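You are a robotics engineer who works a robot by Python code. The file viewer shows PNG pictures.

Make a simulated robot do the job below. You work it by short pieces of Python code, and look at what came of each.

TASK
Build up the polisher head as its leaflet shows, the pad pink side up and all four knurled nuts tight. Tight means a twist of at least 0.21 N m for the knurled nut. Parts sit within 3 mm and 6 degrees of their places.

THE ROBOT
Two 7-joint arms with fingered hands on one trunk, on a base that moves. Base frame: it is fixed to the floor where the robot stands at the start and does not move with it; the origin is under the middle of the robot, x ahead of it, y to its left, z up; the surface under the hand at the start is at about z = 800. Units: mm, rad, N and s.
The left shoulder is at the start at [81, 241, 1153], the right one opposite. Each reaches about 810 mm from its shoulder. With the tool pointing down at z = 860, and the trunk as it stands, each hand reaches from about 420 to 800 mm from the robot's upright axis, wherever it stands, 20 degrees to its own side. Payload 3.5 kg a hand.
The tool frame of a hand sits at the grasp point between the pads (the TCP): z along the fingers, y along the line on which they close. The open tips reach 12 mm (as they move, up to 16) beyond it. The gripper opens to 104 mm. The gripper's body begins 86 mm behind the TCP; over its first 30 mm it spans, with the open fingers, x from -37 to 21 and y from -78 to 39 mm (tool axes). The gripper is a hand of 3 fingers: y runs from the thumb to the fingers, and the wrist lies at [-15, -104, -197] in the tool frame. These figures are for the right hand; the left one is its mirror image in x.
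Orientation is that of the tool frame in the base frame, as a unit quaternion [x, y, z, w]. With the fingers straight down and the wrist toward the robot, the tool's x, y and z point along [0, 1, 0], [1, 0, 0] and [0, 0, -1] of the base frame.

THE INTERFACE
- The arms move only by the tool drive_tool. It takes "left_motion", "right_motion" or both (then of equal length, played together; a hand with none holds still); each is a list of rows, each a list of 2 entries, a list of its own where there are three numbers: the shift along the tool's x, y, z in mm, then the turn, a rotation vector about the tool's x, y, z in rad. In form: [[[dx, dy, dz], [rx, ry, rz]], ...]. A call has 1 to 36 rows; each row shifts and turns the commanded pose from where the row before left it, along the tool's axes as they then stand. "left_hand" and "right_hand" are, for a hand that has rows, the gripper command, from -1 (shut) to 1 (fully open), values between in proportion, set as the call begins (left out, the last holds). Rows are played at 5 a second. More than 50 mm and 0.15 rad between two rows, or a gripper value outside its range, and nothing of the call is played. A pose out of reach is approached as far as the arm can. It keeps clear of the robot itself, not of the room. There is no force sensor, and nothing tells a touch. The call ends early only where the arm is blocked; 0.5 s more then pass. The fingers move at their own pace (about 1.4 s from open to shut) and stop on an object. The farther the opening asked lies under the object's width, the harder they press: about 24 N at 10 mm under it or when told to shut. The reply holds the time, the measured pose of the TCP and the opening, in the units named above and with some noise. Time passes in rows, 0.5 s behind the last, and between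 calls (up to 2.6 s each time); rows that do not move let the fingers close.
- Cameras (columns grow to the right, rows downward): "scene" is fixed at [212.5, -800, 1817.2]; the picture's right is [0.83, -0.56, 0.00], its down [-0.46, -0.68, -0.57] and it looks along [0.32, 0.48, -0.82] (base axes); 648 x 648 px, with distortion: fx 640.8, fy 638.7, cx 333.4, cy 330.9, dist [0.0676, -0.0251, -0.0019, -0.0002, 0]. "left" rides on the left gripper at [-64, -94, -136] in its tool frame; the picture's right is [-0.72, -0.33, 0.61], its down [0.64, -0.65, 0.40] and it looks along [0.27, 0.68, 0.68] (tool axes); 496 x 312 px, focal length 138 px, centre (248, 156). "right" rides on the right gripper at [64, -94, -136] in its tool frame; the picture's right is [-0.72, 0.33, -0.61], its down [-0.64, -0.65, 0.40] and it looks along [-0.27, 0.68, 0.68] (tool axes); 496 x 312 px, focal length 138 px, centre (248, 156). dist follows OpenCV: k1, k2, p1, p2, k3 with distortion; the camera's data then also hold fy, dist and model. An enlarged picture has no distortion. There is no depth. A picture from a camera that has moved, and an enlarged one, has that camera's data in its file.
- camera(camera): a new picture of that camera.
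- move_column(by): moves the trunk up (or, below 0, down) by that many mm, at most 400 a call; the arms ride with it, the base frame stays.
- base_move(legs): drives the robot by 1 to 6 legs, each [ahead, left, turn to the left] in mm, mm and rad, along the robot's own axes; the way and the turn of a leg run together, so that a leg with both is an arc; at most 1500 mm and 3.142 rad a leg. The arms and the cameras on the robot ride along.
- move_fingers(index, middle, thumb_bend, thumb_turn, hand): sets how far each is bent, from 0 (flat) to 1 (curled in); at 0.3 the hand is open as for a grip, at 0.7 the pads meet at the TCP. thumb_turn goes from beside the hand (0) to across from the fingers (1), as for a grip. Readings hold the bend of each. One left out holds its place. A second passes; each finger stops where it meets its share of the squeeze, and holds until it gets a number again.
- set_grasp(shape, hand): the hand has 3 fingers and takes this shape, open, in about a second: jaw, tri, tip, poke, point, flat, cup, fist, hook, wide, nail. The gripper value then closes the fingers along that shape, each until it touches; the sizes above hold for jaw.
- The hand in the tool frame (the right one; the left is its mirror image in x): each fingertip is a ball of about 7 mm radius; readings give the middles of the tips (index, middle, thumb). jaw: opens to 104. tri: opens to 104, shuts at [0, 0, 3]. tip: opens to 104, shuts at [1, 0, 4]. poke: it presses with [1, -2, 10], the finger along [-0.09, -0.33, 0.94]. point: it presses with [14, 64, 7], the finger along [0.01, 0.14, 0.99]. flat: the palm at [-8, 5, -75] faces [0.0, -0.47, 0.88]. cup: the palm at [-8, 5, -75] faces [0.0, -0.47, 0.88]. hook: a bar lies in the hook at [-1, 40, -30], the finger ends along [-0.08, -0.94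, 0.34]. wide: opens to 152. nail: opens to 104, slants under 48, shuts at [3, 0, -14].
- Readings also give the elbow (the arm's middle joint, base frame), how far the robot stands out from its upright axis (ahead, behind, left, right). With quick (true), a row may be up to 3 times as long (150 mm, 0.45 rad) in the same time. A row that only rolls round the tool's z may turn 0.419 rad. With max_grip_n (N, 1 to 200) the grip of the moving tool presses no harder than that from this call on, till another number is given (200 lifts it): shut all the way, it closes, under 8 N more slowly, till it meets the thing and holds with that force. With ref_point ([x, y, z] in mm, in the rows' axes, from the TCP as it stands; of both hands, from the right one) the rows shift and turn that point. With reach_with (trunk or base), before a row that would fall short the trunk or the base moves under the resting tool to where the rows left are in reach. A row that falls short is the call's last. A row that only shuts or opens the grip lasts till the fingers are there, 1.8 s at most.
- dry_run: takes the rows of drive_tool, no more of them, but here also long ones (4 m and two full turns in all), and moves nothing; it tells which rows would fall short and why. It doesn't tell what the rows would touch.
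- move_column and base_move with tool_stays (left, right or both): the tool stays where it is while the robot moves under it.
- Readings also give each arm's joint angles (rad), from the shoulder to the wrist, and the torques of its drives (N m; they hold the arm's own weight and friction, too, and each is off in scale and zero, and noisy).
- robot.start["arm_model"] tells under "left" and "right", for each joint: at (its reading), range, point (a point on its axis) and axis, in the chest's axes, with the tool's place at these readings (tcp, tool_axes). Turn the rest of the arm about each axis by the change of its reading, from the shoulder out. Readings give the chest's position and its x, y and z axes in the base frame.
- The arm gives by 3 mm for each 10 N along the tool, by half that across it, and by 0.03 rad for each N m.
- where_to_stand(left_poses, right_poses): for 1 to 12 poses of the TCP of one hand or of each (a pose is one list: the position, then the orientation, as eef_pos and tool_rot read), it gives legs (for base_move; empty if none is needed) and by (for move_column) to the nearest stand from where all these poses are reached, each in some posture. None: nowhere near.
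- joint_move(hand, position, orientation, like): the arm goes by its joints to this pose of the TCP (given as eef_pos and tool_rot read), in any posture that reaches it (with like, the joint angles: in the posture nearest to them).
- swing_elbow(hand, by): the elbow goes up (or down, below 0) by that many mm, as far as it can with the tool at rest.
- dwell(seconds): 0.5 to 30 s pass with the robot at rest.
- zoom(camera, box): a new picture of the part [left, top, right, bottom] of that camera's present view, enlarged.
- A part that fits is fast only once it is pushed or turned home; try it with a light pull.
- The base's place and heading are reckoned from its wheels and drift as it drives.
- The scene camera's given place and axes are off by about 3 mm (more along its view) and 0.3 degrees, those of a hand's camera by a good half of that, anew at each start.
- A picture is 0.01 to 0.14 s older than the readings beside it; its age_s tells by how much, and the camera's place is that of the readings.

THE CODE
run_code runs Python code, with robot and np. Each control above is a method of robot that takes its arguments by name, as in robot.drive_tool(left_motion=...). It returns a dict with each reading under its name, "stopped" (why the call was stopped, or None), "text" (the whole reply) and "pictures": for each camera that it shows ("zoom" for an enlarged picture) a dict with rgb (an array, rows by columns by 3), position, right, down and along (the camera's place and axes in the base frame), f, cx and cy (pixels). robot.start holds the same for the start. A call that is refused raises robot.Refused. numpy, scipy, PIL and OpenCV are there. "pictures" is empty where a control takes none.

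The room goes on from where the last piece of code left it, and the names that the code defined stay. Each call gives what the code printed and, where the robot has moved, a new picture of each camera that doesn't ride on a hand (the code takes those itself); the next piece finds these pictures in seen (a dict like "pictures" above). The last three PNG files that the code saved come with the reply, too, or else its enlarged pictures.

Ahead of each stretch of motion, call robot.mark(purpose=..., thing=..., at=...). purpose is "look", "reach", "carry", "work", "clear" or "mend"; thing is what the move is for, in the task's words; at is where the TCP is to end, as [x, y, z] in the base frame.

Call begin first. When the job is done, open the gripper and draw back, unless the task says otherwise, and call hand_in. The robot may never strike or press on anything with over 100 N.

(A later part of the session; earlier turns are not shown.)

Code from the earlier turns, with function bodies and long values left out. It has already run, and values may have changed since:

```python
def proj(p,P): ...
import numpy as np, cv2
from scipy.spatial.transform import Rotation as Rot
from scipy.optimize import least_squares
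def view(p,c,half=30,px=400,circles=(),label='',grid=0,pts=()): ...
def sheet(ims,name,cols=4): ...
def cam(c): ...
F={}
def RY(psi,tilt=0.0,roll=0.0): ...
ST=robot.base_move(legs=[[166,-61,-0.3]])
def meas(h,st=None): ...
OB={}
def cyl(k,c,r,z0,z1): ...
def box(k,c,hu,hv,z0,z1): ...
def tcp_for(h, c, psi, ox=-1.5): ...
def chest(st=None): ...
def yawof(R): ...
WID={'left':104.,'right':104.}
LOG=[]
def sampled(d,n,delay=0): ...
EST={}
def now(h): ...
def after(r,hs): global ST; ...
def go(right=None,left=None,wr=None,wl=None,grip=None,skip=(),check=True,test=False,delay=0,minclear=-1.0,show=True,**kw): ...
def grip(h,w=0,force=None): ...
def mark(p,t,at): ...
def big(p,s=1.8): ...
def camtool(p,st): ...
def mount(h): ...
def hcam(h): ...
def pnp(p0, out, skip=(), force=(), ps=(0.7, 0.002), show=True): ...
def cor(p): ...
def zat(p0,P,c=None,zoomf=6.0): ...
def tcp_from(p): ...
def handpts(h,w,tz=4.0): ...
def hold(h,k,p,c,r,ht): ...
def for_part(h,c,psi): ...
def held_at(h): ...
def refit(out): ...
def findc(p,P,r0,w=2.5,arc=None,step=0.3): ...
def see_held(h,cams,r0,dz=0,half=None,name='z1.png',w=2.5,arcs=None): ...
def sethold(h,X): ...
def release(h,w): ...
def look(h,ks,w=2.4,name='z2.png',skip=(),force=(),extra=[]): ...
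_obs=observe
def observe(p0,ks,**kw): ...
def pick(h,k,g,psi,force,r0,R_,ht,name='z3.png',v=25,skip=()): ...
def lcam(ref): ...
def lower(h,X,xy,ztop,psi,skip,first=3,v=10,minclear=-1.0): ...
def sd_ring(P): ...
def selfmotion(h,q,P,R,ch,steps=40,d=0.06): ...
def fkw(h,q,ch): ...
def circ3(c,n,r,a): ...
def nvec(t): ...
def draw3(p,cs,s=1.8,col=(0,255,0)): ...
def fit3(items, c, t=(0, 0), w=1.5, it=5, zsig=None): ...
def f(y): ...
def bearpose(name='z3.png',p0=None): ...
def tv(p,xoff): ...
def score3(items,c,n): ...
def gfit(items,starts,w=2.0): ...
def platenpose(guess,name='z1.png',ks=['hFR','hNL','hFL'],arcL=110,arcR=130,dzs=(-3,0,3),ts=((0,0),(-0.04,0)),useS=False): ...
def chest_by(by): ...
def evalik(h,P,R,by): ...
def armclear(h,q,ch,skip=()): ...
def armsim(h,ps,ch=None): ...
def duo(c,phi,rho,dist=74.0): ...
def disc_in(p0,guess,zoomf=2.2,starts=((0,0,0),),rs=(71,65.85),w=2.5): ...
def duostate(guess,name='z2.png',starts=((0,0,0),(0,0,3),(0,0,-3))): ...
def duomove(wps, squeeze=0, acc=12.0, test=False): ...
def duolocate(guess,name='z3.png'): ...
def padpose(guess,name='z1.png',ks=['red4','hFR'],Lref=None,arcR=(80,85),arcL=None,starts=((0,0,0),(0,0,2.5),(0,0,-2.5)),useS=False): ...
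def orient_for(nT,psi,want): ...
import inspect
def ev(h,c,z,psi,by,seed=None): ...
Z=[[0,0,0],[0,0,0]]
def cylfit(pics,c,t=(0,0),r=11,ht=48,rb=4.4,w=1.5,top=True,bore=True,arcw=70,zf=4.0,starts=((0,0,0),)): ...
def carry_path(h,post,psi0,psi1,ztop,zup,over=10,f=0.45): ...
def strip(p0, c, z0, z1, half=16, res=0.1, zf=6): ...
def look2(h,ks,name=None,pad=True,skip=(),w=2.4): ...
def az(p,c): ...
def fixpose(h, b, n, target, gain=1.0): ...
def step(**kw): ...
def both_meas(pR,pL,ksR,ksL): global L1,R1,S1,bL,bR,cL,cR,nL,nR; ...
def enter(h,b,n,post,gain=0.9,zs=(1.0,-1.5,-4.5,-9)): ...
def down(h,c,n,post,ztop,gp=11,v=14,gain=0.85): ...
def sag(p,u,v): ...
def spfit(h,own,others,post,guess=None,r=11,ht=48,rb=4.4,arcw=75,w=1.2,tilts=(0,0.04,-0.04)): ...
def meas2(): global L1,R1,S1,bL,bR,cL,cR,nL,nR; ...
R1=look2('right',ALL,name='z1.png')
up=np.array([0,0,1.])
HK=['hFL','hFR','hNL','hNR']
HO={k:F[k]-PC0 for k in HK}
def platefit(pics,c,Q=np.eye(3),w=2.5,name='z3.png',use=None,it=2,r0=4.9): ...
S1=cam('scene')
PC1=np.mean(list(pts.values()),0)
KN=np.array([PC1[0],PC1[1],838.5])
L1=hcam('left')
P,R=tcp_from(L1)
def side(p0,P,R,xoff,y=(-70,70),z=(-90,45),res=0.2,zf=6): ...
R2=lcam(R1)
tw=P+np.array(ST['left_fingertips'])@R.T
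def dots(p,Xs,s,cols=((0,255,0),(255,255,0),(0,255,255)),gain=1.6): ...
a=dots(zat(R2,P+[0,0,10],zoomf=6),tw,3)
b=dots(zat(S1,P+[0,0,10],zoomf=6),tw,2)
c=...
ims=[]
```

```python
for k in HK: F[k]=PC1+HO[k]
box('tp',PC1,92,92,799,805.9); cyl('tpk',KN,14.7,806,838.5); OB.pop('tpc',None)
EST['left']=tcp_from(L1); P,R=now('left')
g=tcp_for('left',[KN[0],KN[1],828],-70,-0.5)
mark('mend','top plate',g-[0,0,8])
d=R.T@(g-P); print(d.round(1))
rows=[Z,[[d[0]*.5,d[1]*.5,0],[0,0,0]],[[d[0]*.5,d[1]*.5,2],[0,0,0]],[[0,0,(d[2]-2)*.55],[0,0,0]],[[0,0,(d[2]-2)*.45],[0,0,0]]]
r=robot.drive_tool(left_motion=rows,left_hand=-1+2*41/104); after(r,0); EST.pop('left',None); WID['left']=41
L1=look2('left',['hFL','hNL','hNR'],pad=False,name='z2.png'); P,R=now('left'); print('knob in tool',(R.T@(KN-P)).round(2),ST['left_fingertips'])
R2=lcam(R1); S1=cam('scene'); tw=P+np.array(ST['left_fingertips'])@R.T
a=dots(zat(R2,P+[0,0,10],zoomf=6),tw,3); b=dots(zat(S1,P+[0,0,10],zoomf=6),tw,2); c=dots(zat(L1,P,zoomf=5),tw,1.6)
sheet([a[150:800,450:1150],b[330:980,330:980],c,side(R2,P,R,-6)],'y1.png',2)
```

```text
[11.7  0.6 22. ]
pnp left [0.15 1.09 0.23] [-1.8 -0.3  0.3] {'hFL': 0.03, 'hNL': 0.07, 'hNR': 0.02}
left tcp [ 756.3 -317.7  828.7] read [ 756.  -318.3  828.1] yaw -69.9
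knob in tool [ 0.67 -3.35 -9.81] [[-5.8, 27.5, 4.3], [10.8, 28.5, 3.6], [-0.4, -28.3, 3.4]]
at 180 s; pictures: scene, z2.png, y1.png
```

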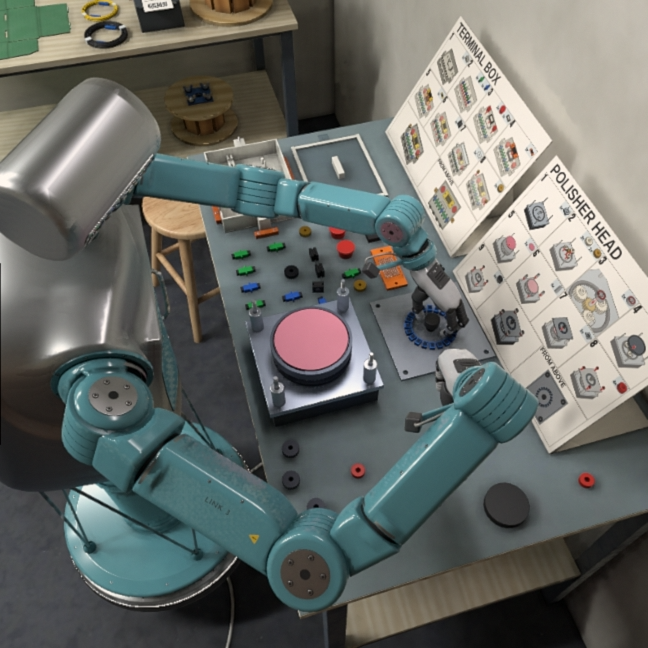

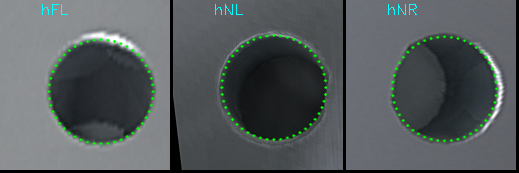

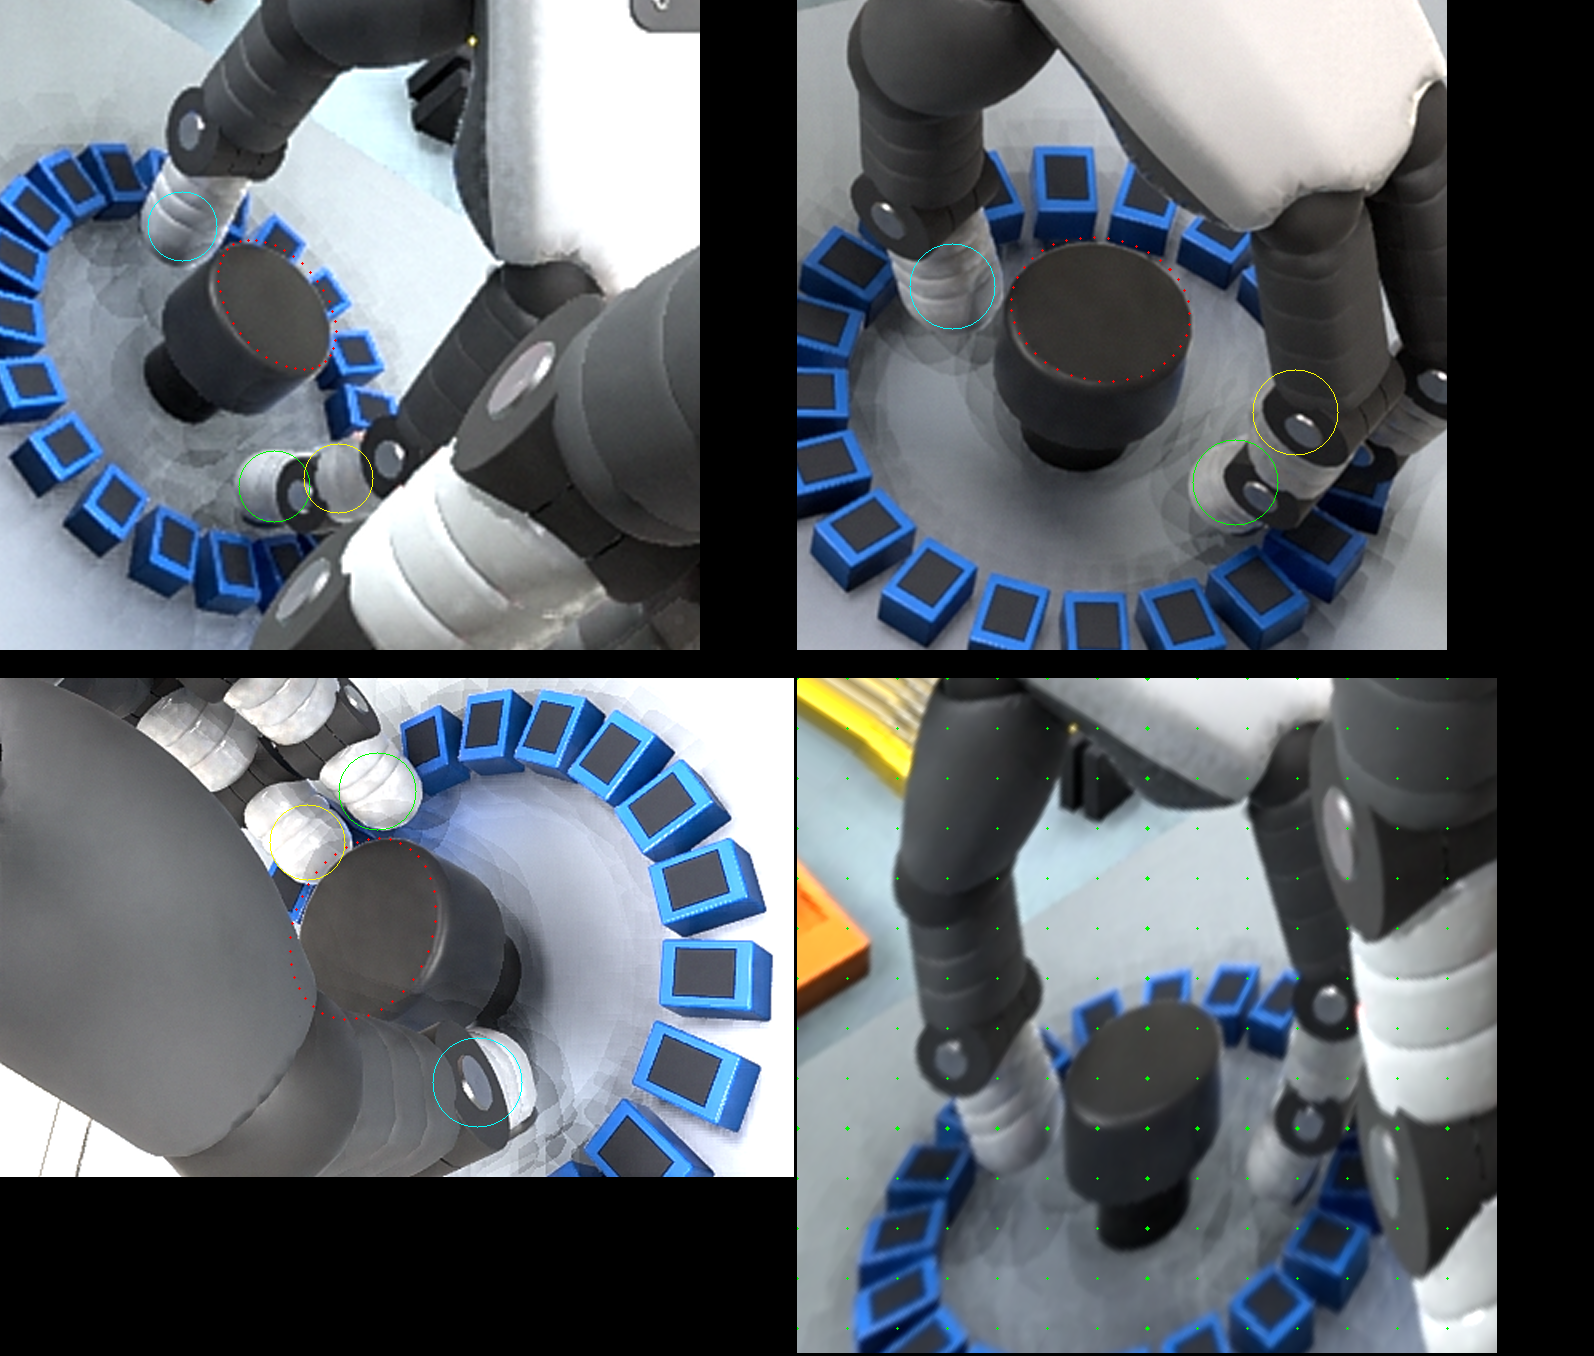

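```python
mark('mend','top plate',[KN[0],KN[1],820.5])
r=robot.drive_tool(left_motion=[[[0,-2.8,1.5],[0,0,0]],[[0,0,6.7],[0,0,0]]]); after(r,0); EST.pop('left',None)
L1=look2('left',['hFL','hNL','hNR'],pad=False); P,R=now('left'); print('knob in tool',(R.T@(KN-P)).round(2),ST['left_fingertips'])
kt=R.T@(KN-P)
if abs(kt[1])<2 and abs(kt[0]-0.5)<2:
    r=robot.drive_tool(left_motion=[Z],left_hand=-1,max_grip_n=14); after(r,0); EST.pop('left',None); print(ST['left_fingertips'],ST['left_gripper_width'],ST['clock'])
L1=hcam('left'); R2=lcam(R1); S1=cam('scene'); P,R=tcp_from(L1); tw=P+np.array(ST['left_fingertips'])@R.T
USE={'right':['hNR','hNL'],'scene':['hFR','hNL','hNR'],'left':['hFL','hNL','hNR']}
pc,pQ=platefit([S1,R2],PC1,use=USE,name=None); print((pc-PC1).round(2))
a=dots(zat(R2,P+[0,0,10],zoomf=6),tw,3); b=dots(zat(S1,P+[0,0,10],zoomf=6),tw,2); c=dots(zat(L1,P,zoomf=5),tw,1.6)
sheet([a[150:800,450:1150],b[330:980,330:980],c,side(R2,P,R,-6)],'y1.png',2)
```

```text
pnp left [-0.42  0.44 -0.19] [-1.2  0.1 -1.2] {'hFL': 0.03, 'hNL': 0.09, 'hNR': 0.05}
left tcp [ 755.3 -314.1  821.9] read [ 755.1 -314.8  821.9] yaw -69.9
knob in tool [  0.35   0.34 -16.61] [[-5.8, 27.5, 4.3], [10.8, 28.5, 3.6], [-0.4, -28.3, 3.4]]
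[[-6.3, 16.4, 3.6], [10.4, 13.7, 3.7], [0.1, -19.1, 4.2]] 18.4 182.5
plate [ 754.97 -315.03  807.18] rot deg [-0.14  0.05 -0.08] {'shFR': 0.1, 'shNL': 0.15, 'shNR': 0.11, 'rhNL': 0.07, 'rhNR': 0.08}
[-0.73 -0.64  1.3 ]
at 183 s; pictures: scene, y1.png
```

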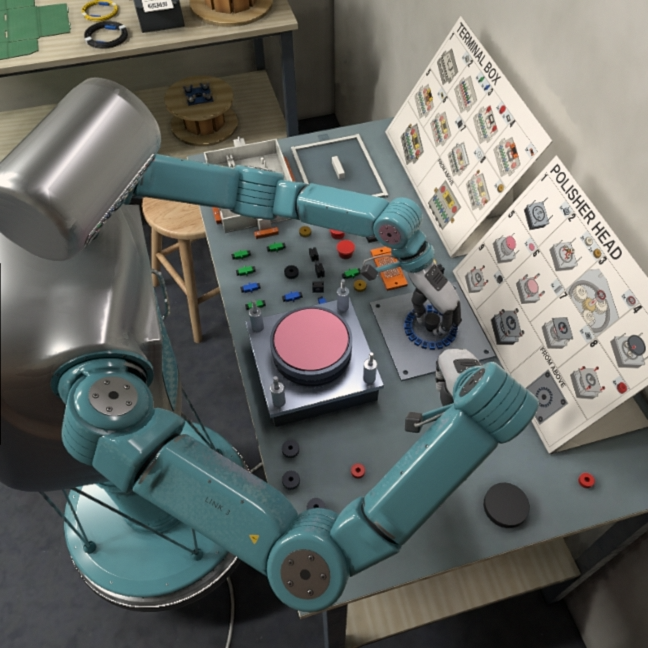

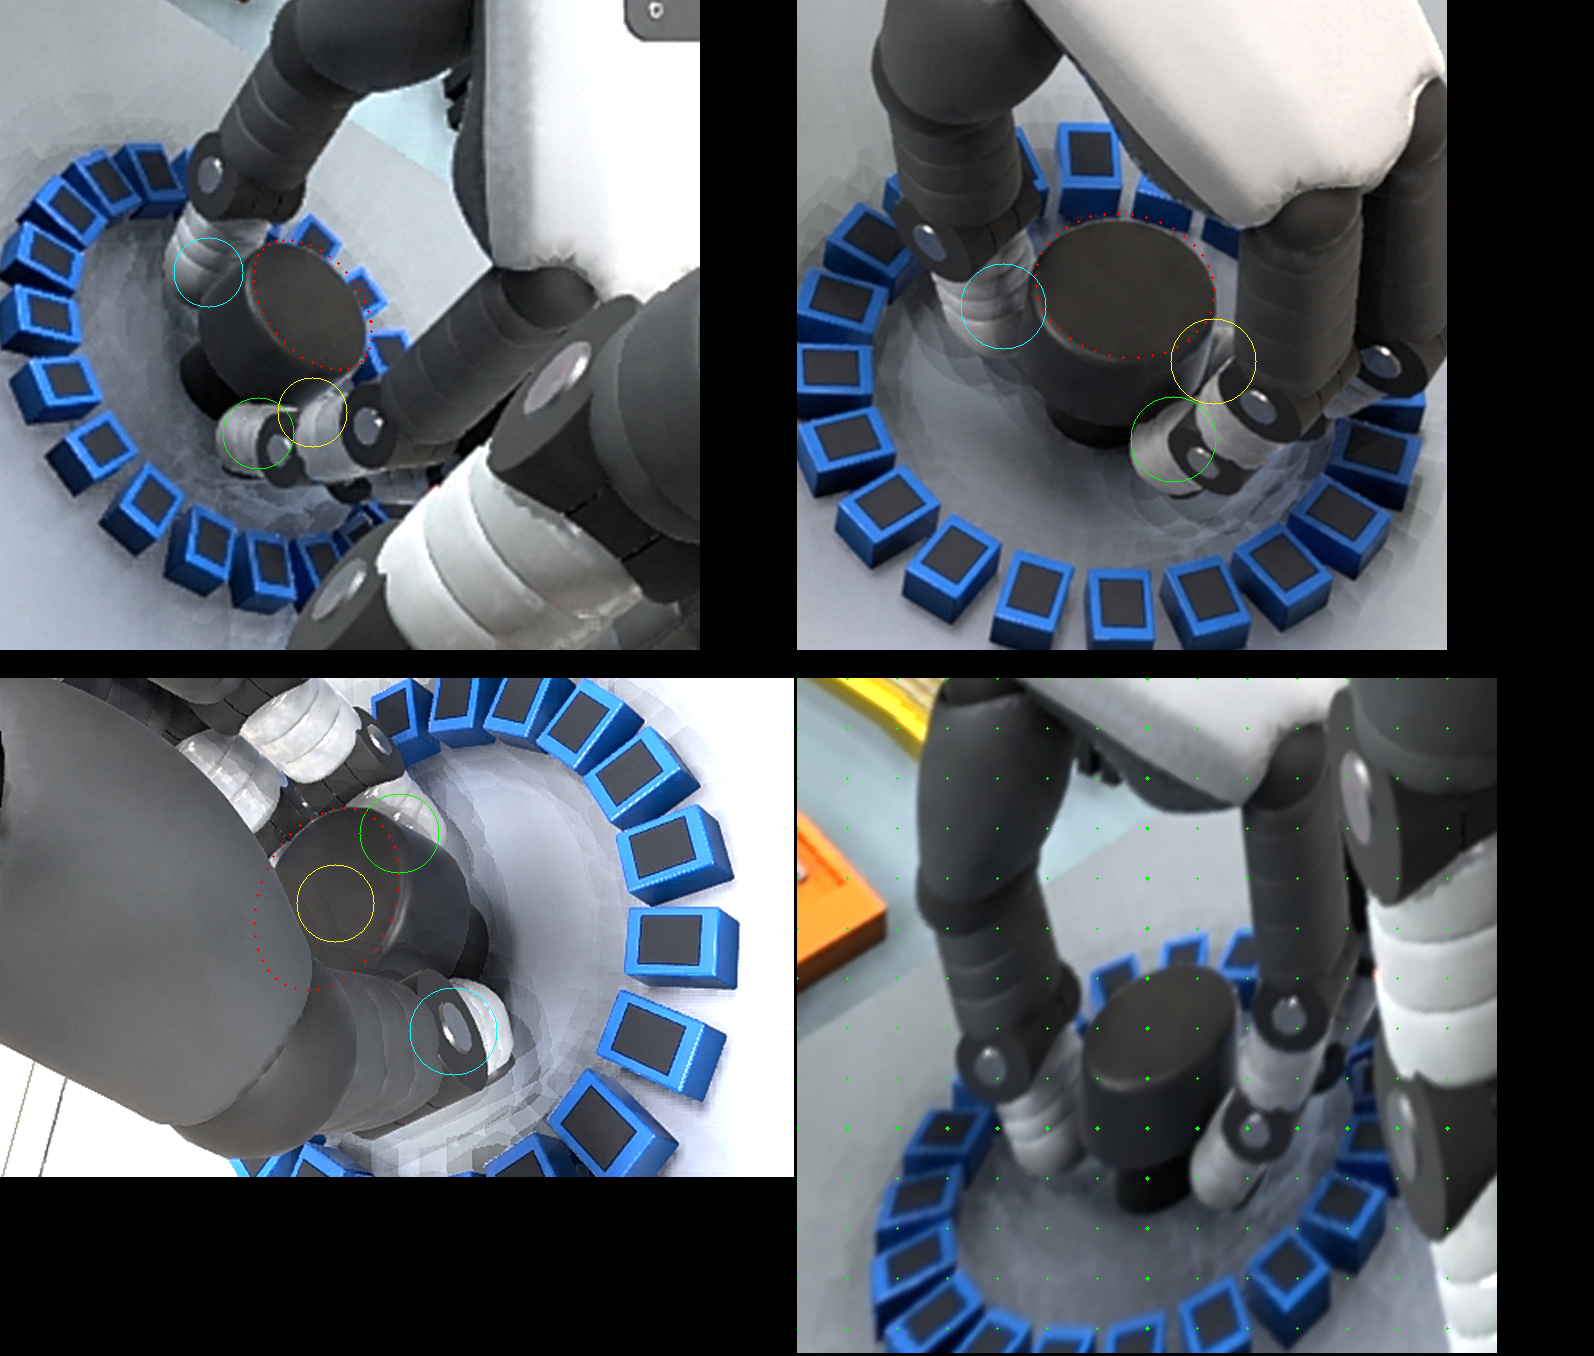

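```python
R1=look2('right',['FL','FR','NL','NR','nut1','nut2','nut3','red1','red2'],w=3.5,name='z2.png')
R1b=lcam(R1); o,i=_obs(R1b,['FL','FR','NL','NR','nut1','nut2','nut3','red1','red2'],w=1.2); print([(x[0],(x[2]-F[x[0]])[:2].round(2).tolist(),bool(x[3])) for x in o])
mark('carry','top plate',[517.6,-267.5,935])
r=robot.drive_tool(left_motion=[[[0,0,-1.5],[0,0,0]],[[0,0,-2.5],[0,0,0]],[[0,0,-3],[0,0,0]],[[0,0,-3],[0,0,0]]]); after(r,0); EST.pop('left',None)
print(meas('left')[0],ST['left_fingertips'],ST['left_gripper_width'],ST['left_joint torques'],LOG[-2]['left_joint torques'],ST['clock'])
L1=hcam('left'); R2=lcam(R1); S1=cam('scene'); P,R=tcp_from(L1); tw=P+np.array(ST['left_fingertips'])@R.T
pc,pQ=platefit([S1,R2,L1],PC1+[0,0,5],use=USE,w=4); print((pc-PC1).round(2),'tcp',P.round(1))
KN0=KN.copy(); KN=pc+pQ@np.array([0,0,31.2])
a=dots(zat(R2,P+[0,0,10],zoomf=6),tw,3); b=dots(zat(S1,P+[0,0,10],zoomf=6),tw,2); c=dots(zat(L1,P,zoomf=5),tw,1.6)
sheet([a[150:800,450:1150],b[330:980,330:980],c,side(R2,P,R,-6)],'y1.png',2)
```

```text
pnp right [-0.28 -0.67 -0.37] [-2.6  0.4 -0.6] {'FR': 3.36, 'NR': 0.48, 'nut1': 0.12, 'nut2': 0.11, 'nut3': 0.06, 'red1': 0.09, 'red2': 0.22, 'padc': 0.37}
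right tcp [ 587.2 -524.7 1000.7] read [ 588.3 -525.5 1000.5] yaw 55.4
[('FL', [0.21, 0.93], True), ('FR', [0.38, 0.82], True), ('NL', [-0.17, 0.61], True), ('NR', [-0.08, 0.67], True), ('nut1', [-0.02, 0.21], True), ('nut2', [-0.04, 0.08], True), ('nut3', [-0.01, -0.02], True), ('red1', [0.05, 0.05], True), ('red2', [0.08, -0.04], True)]
[ 755.8 -314.7  823.7] [[-5.8, 14.8, 4.6], [10.4, 13.7, 3.7], [-0.3, -18.3, 3.0]] 16.4 [24.35, -4.73, 9.41, 7.29, 0.5, 2.48, 0.16] [16.15, -2.28, 3.97, 3.77, 0.01, 0.8, 0.09] 183.8
plate [ 757.8  -315.12  809.39] rot deg [-1.32  0.01 -0.07] {'shFR': 0.12, 'shNL': 0.26, 'shNR': 0.23, 'rhNL': 0.49, 'rhNR': 0.45, 'lhFL': 1.17, 'lhNL': 1.71}
[ 2.1  -0.72  3.51] tcp [ 758.3 -314.1  825.2]
at 184 s; pictures: scene, z2.png, z3.png, y1.png
```

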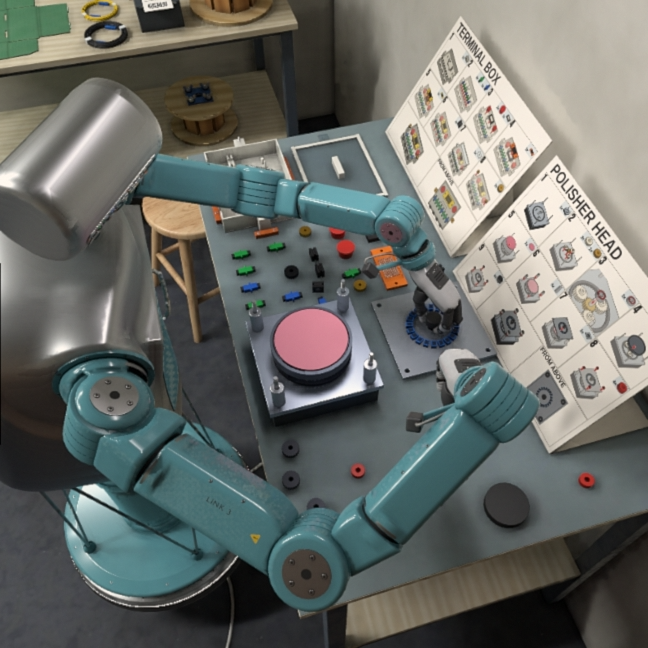

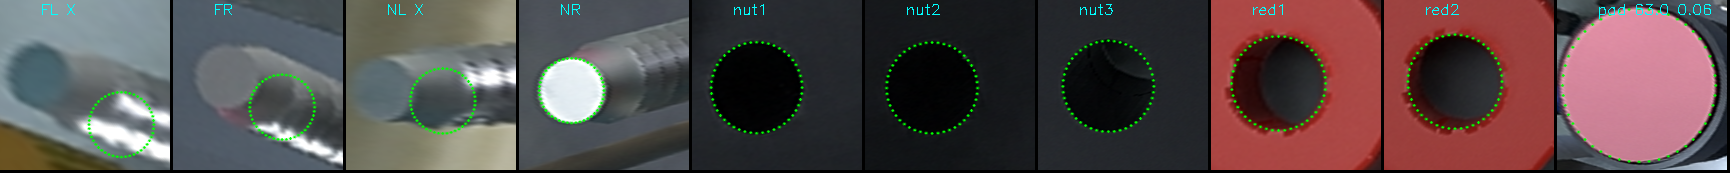

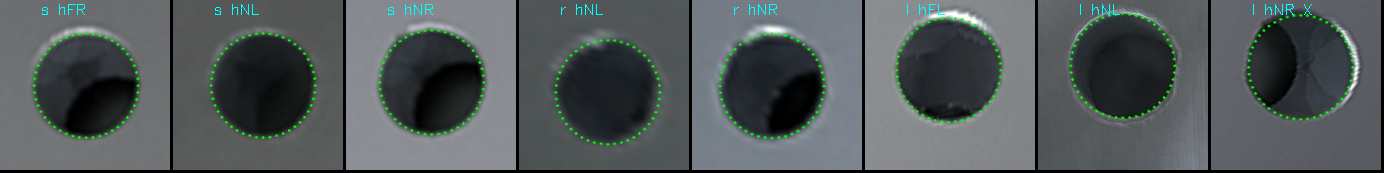

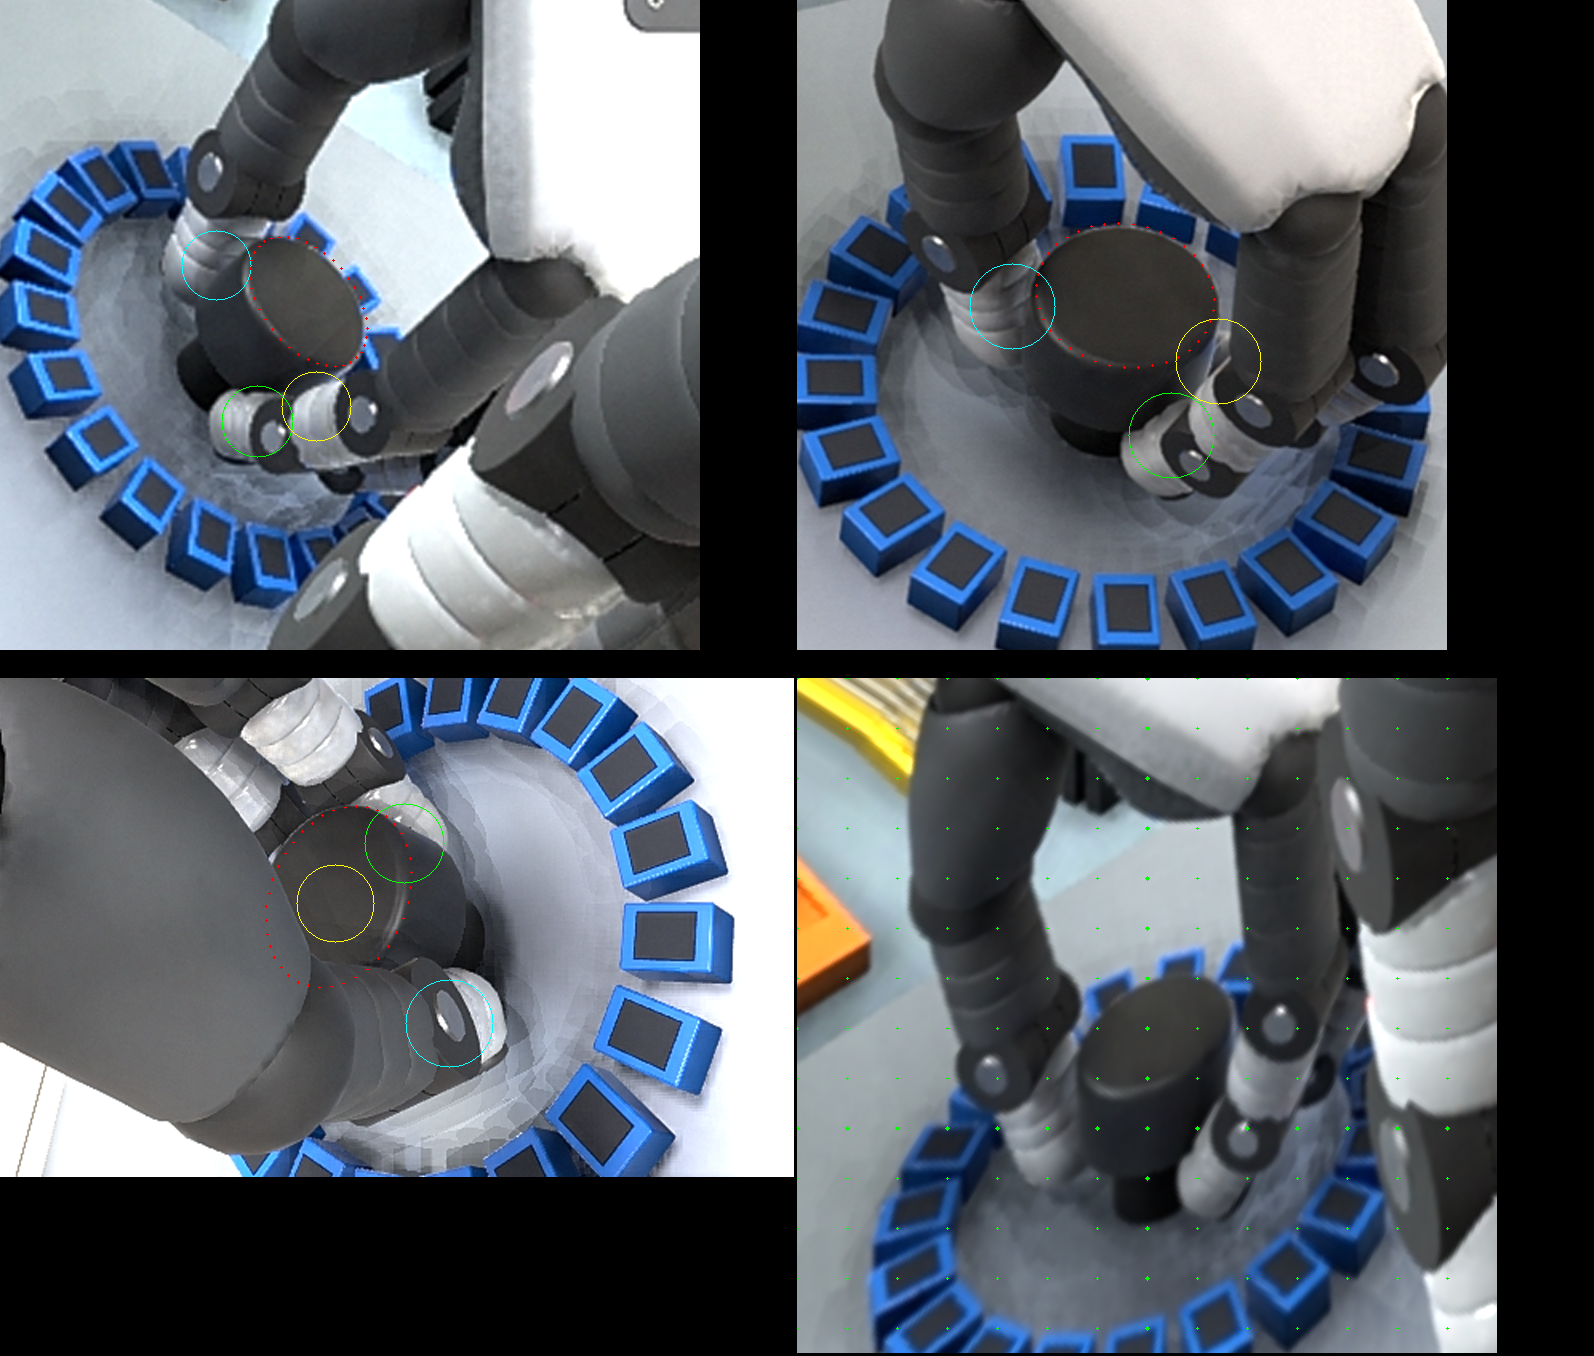

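```python
def plate_in_hand(L,guess,Q,name=None,w=3.0):
    c,Q=platefit([L],guess,Q,use=USE,w=w,name=name,it=3); P,R=tcp_from(L)
    ct=R.T@(c-P); Qt=R.T@Q; tl=np.degrees(Rot.from_matrix(RY(-70)@Qt).as_rotvec())
    print('  in tool',ct.round(2),'rel rot (as at psi -70)',tl.round(2),'t',ST['clock']); return ct,Qt
def plate_from(h,ct,Qt,p=None):
    P,R=tcp_from(p) if p is not None else now(h); return P+R@ct,R@Qt
ct,Qt=plate_in_hand(L1,pc,pQ,name='z2.png')
mark('carry','top plate',[517.6,-267.5,935])
r=robot.drive_tool(left_motion=[[[0,0,-2],[0,0,0]],[[0,0,-3],[0,0,0]],[[0,0,-3],[0,0,0]]]); after(r,0); EST.pop('left',None)
print(meas('left')[0],ST['left_fingertips'],ST['left_gripper_width'],ST['left_joint torques'],ST['clock'])
L1=hcam('left'); ct2,Qt2=plate_in_hand(L1,*plate_from('left',ct,Qt,L1),name='z3.png')
R2=lcam(R1); P,R=tcp_from(L1); sheet([side(R2,P,R,-6),big(zat(L1,P,zoomf=4))],'y1.png',2)
```

```text
plate [ 758.91 -315.72  809.45] rot deg [1.05 0.76 0.32] {'lhFL': 0.0, 'lhNL': 0.0}
  in tool [-1.00e-02  1.84e+00  1.57e+01] rel rot (as at psi -70) [0.51 0.81 0.22] t 183.8
[ 754.3 -314.   837.1] [[-5.8, 14.8, 4.6], [10.9, 13.0, 3.4], [1.1, -18.4, 2.9]] 16.4 [24.51, -4.54, 9.04, 7.34, 0.41, 2.33, 0.23] 185.6
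plate [ 755.66 -316.52  820.72] rot deg [ 0.75  1.59 -0.61] {'lhFL': 0.0, 'lhNL': 0.0}
  in tool [ 0.23  1.87 16.38] rel rot (as at psi -70) [ 0.43  1.63 -0.65] t 185.6
at 186 s; pictures: scene, z2.png, z3.png, y1.png
```

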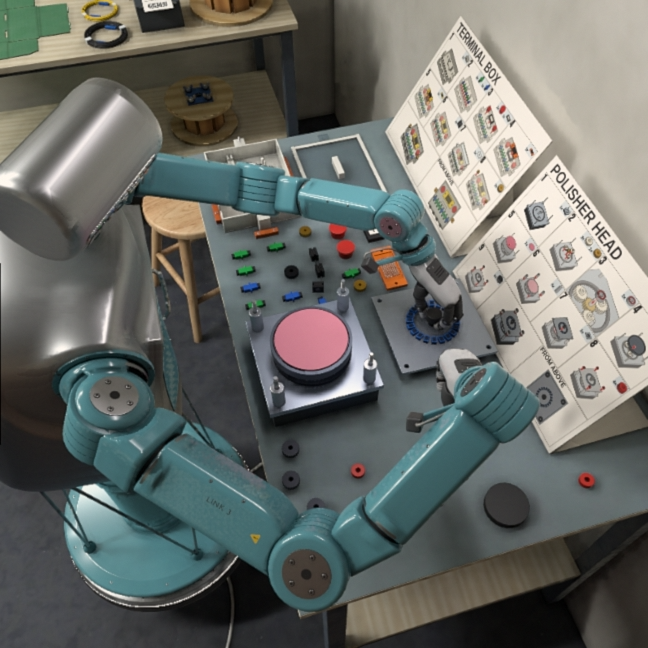

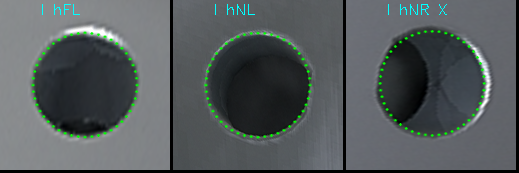

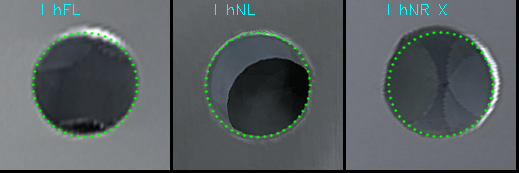

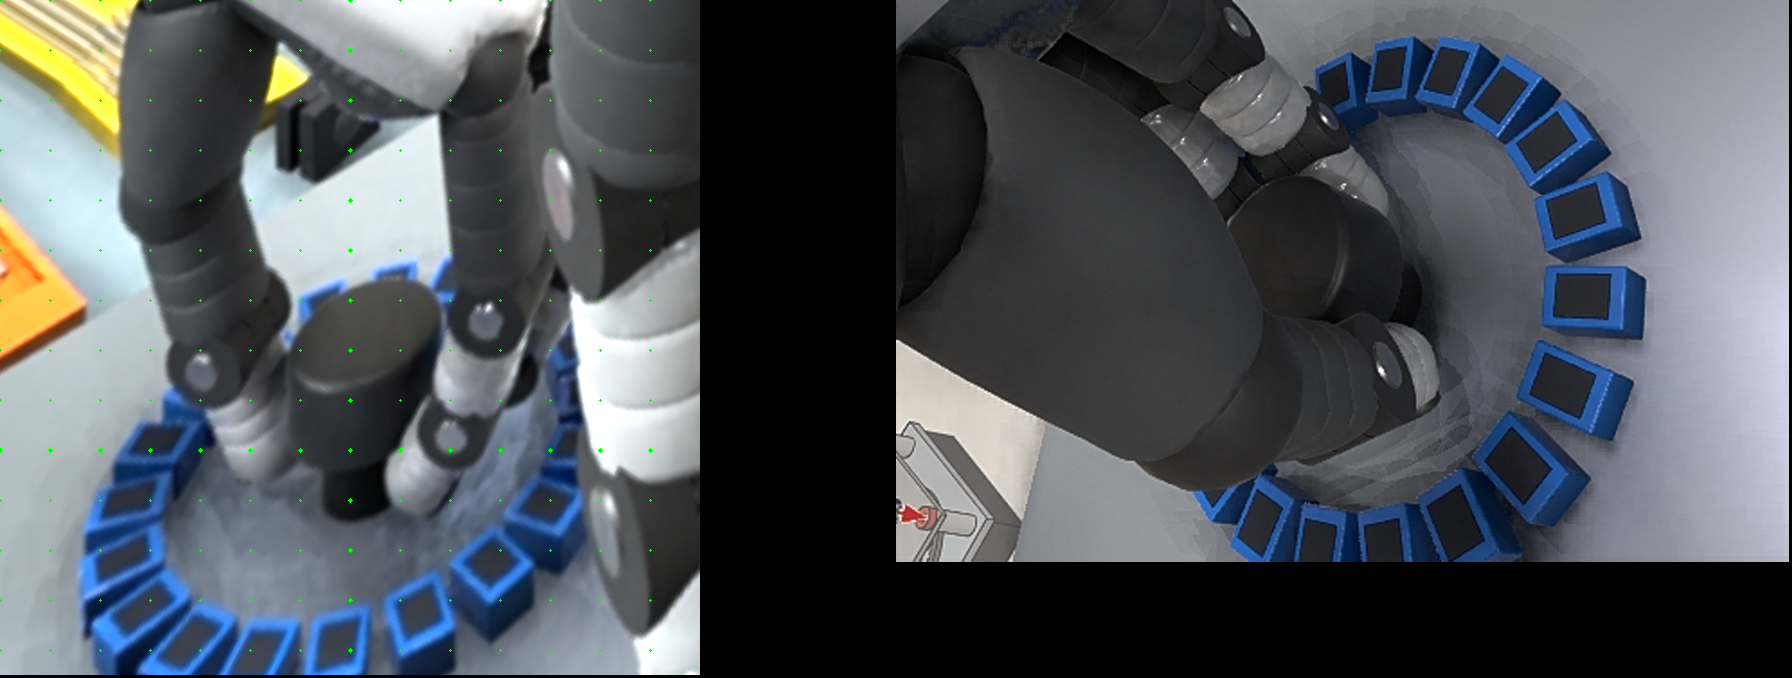

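```python
tw=P+np.array(ST['left_fingertips'])@R.T
c_old=c.copy(); c_new=dots(zat(L1,P,zoomf=5),tw*0+1e5,1.6)
def flow(A,B,boxes):
    a=cv2.cvtColor(A,cv2.COLOR_RGB2GRAY).astype(np.float32); b=cv2.cvtColor(B,cv2.COLOR_RGB2GRAY).astype(np.float32); out=[]
    for (x0,y0,x1,y1) in boxes:
        res=cv2.matchTemplate(b[max(y0-20,0):y1+20,max(x0-20,0):x1+20],a[y0:y1,x0:x1],cv2.TM_CCOEFF_NORMED); _,m,_,l=cv2.minMaxLoc(res)
        i,j=l[1],l[0]; dx=dy=0
        if 0<j<res.shape[1]-1 and 0<i<res.shape[0]-1:
            dx=0.5*(res[i,j-1]-res[i,j+1])/(res[i,j-1]-2*res[i,j]+res[i,j+1]); dy=0.5*(res[i-1,j]-res[i+1,j])/(res[i-1,j]-2*res[i,j]+res[i+1,j])
        out.append((round(j+dx-min(20,x0),1),round(i+dy-min(20,y0),1),round(m,2)))
    return out
print(flow(c_old,c_new,[(615,215,740,310),(540,380,680,470),(545,50,680,130),(430,160,500,290)]),'px; %.1f px per mm'%(138*5*1.6/190))
sheet([c_old,c_new],'y1.png',2)
```

```text
[(np.float32(-4.0), np.float32(4.4), 0.96), (np.float32(-5.6), np.float32(3.9), 0.96), (np.float32(-1.2), np.float32(2.2), 0.97), (np.float32(-1.5), np.float32(1.7), 0.98)] px; 5.8 px per mm
at 186 s; pictures: y1.png
```

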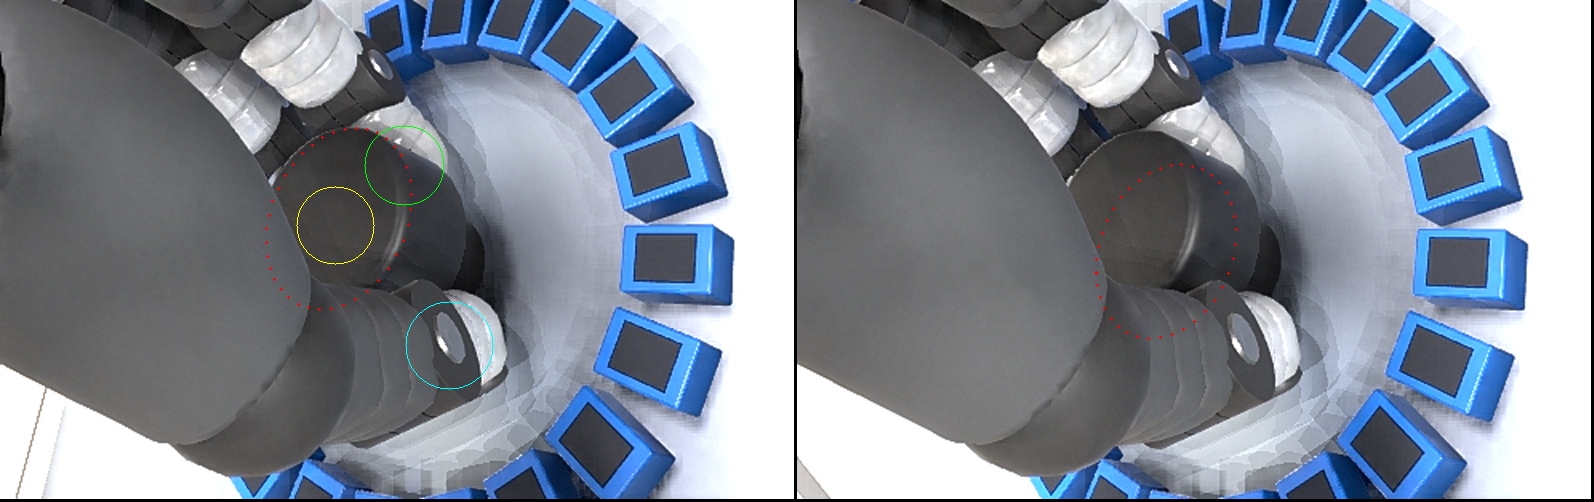

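```python
BX=[(615,215,740,310),(540,380,680,470),(545,50,680,130),(430,160,500,290)]
def handimg(L):
    P,R=tcp_from(L); return cv2.resize(np.clip(zat(L,P,zoomf=5)['rgb']*1.6,0,255).astype(np.uint8),None,fx=1.6,fy=1.6,interpolation=cv2.INTER_CUBIC)
I0=handimg(L1)
mark('carry','top plate',[517.6,-267.5,935])
r=robot.drive_tool(left_motion=[[[0,0,-4],[0,0,0]],[[0,0,-8],[0,0,0]],[[0,0,-8],[0,0,0]],[[0,0,-5],[0,0,0]]]); after(r,0); EST.pop('left',None)
print(meas('left')[0],ST['left_fingertips'],ST['left_gripper_width'],ST['left_joint torques'],ST['clock'])
L1=hcam('left'); I1=handimg(L1); print(np.array(flow(I0,I1,BX)).round(1).tolist())
R2=lcam(R1); S1=cam('scene')
pc,pQ=platefit([S1,R2],plate_from('left',ct2,Qt2,L1)[0],use=USE,w=4,it=3); P,R=tcp_from(L1); print('tcp',P.round(1),'in tool',(R.T@(pc-P)).round(2))
sheet([I0,I1],'y1.png',2)
```

```text
[ 754.5 -314.3  864.4] [[-5.8, 14.8, 4.6], [10.9, 13.0, 3.4], [1.1, -18.4, 2.9]] 16.4 [24.92, -4.81, 8.88, 6.81, 0.46, 2.32, 0.2] 186.8
[[-0.1, -0.0, 1.0], [0.3, -0.2, 1.0], [-0.3, -0.1, 1.0], [-0.3, 0.3, 1.0]]
plate [ 754.66 -316.24  850.91] rot deg [-1.98  1.17 -0.84] {'shFR': 0.14, 'shNL': 0.51, 'shNR': 0.32, 'rhNL': 0.17, 'rhNR': 0.25}
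tcp [ 755.5 -314.2  863.9] in tool [-1.48  1.72 12.96]
at 187 s; pictures: scene, z3.png, y1.png
```

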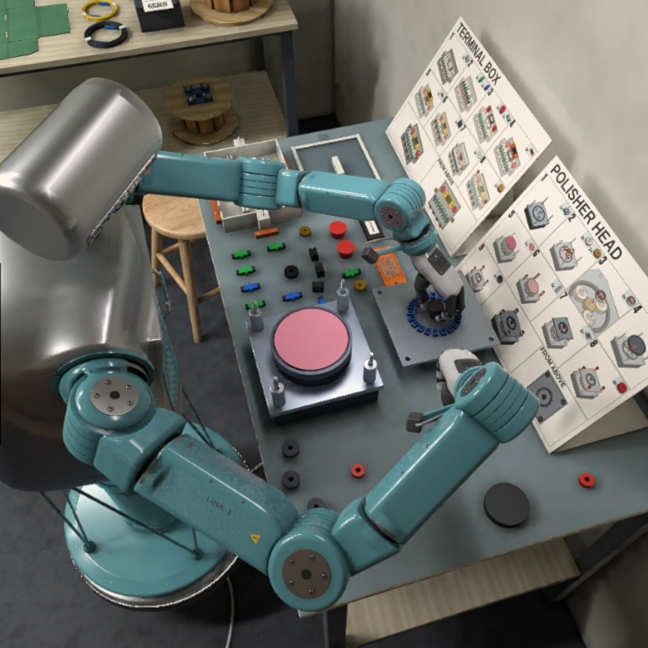

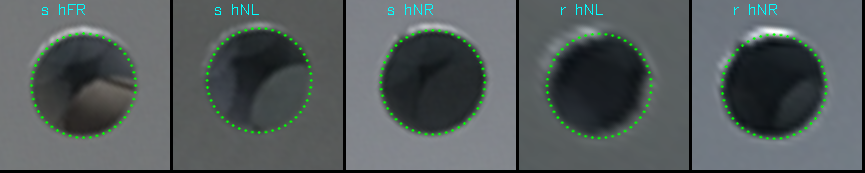

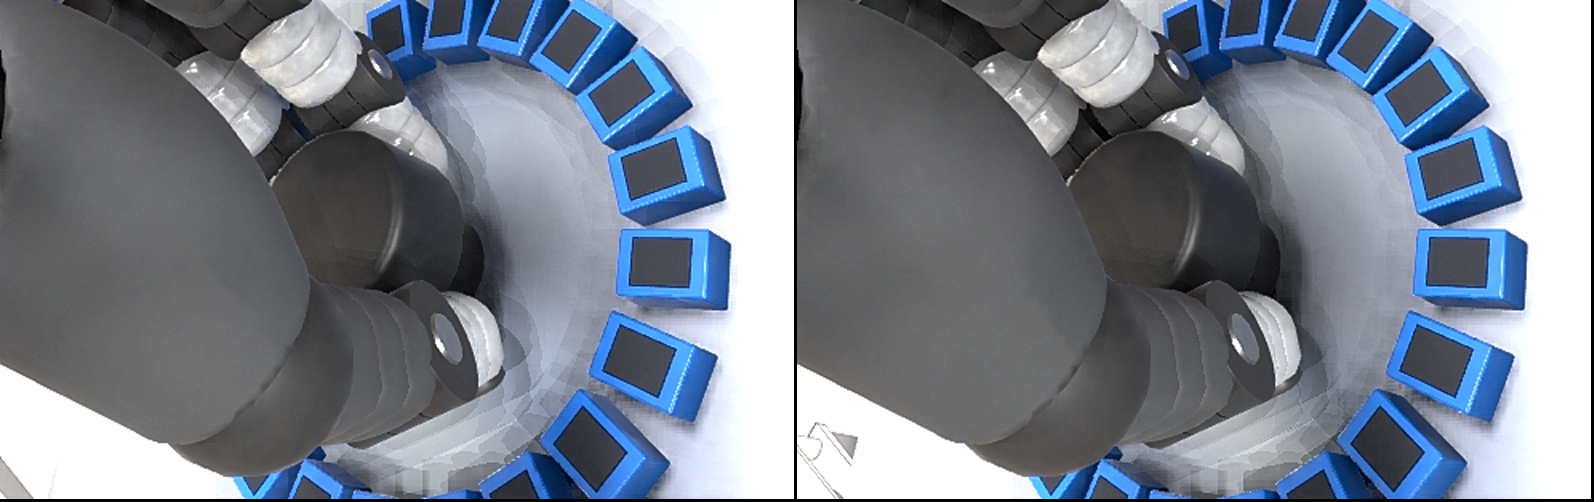

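```python
print(R1['fix'],R1['position'],[k for k in R1])
import dis,io
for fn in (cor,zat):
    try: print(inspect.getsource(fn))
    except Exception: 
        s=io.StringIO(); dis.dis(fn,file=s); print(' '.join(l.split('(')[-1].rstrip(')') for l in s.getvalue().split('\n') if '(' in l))
s=io.StringIO(); dis.dis(pnp,file=s,depth=1); print(' '.join(l.split('(',1)[-1][:14].rstrip(')') for l in s.getvalue().split('\n') if '(' in l))
```

```text
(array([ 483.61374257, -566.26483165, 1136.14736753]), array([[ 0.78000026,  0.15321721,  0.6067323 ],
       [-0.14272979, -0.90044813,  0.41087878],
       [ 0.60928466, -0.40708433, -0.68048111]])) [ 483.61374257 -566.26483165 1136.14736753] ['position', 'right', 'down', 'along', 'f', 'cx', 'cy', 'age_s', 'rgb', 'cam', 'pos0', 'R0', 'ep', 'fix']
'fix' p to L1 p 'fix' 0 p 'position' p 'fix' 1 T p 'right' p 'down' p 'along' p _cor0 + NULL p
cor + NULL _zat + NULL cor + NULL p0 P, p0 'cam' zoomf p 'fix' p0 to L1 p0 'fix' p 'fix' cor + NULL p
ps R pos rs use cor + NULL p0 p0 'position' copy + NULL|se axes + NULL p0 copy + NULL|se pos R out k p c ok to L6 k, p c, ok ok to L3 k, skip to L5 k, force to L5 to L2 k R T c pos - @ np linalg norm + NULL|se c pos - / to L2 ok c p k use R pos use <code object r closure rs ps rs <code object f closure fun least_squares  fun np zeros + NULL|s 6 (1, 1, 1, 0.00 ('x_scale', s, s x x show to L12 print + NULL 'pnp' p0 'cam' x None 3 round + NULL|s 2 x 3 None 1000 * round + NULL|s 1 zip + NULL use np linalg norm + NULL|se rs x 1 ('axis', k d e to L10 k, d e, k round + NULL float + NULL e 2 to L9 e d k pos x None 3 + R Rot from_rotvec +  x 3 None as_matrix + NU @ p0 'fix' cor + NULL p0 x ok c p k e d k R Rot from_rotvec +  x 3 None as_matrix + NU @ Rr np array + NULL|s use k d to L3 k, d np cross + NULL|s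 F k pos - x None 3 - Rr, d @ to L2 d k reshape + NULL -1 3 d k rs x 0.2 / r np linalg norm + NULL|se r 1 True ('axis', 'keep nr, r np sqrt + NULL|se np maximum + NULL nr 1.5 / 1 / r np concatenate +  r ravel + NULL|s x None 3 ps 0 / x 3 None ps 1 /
at 187 s; pictures: none, as the robot has not moved
```

```python
def look2(h,ks,name=None,pad=False,skip=(),w=2.4,its=2,p=None):
    p=p or hcam(h)
    for it in range(its):
        o,i=observe(p,ks,w=w if it==0 else 1.1)
        if pad and p['position'][2]>990:
            try:
                q=zat(p,F['padc'],zoomf=1.6); c,r,e=findc(q,F['padc'],63,2.5)
                if 0.01<e<0.15 and abs(r-63)<0.5: o.append(['padc',q,c,True])
            except Exception as ex: pass
        pnp(p,o,skip,show=it==its-1)
    EST[h]=tcp_from(p); print(h,'tcp',EST[h][0].round(1),'read',meas(h)[0],'yaw %.1f'%yawof(EST[h][1]))
    if name: sheet(i,name,11)
    return p
R1=look2('right',['FL','FR','NL','NR','nut1','nut2','nut3','red1','red2'],its=3,name='z2.png',pad=True)
pc,pQ=platefit([S1,R1],pc,pQ,use=USE,w=2,it=2,name=None); P,R=tcp_from(L1); print('tcp',P.round(1),'in tool',(R.T@(pc-P)).round(2))
def platefit(pics,c,Q=np.eye(3),w=2.5,name='z3.png',use=None,it=2,r0=4.9,pr=(0.01,1.0)):
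    for it_ in range(it):
        rays=[]; ims=[]
        for p0 in pics:
            for k in HK:
                if use and k not in use[p0['cam']]: continue
                X=c+Q@HO[k]
                try:
                    p=zat(p0,X); cc,r,e=findc(p,X,r0,w if it_==0 else 1.0)
                    if p0['cam']=='left' and k=='hNR':
                        cc,r,e=findc(p,cc,5.4,0.8); r-=0.5
                except Exception as ex: continue
                ok=0.005<e<0.15 and abs(r-r0)<0.4
                ims.append(view(p,X,8,170,circles=[(cc,r0)],label='%s %s%s'%(p0['cam'][0],k,'' if ok else ' X')))
                if ok: d=cc-p['position']; rays.append((k,p['position'],d/np.linalg.norm(d),p0['cam']))
        def f(x):
            Qx=Rot.from_rotvec(x[3:]).as_matrix()@Q
            return np.concatenate([np.cross(c+x[:3]+Qx@HO[k]-o,d) for k,o,d,_ in rays]+[x[:3]*pr[0],x[3:]*pr[1]])
        s=least_squares(f,np.zeros(6),loss='cauchy',f_scale=0.3,x_scale=[1,1,1,.01,.01,.01]); res=np.linalg.norm(s.fun[:-6].reshape(-1,3),axis=1)
        c=c+s.x[:3]; Q=Rot.from_rotvec(s.x[3:]).as_matrix()@Q
    print('plate',c.round(2),'rot deg',np.degrees(Rot.from_matrix(Q).as_rotvec()).round(2),{a[3][0]+a[0]:round(float(e),2) for a,e in zip(rays,res)})
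    if name: sheet(ims,name,11)
    return c,Q
ct3,Qt3=plate_in_hand(L1,*plate_from('left',ct2,Qt2,L1),name='z3.png')
```

```text
pnp right [-0.07 -0.13 -0.01] [0.2 0.3 0.2] {'FL': 0.04, 'FR': 0.13, 'NL': 0.1, 'NR': 0.06, 'nut1': 0.08, 'nut2': 0.04, 'nut3': 0.05, 'red1': 0.09, 'red2': 0.09, 'padc': 0.04}
right tcp [ 588.1 -525.3  999.2] read [ 588.9 -524.7 1000.5] yaw 55.4
plate [ 756.53 -314.85  847.94] rot deg [-1.71  1.01 -0.8 ] {'shFR': 0.03, 'shNL': 0.02, 'shNR': 0.03, 'rhNR': 0.02}
tcp [ 755.5 -314.2  863.9] in tool [ 0.73  1.07 15.95]
plate [ 756.95 -315.61  847.94] rot deg [-0.79  1.25 -0.73] {'lhFL': 0.0, 'lhNL': 0.0}
  in tool [ 0.87  1.94 15.95] rel rot (as at psi -70) [-1.23  1.29 -0.75] t 186.8
at 187 s; pictures: z2.png, z3.png
```

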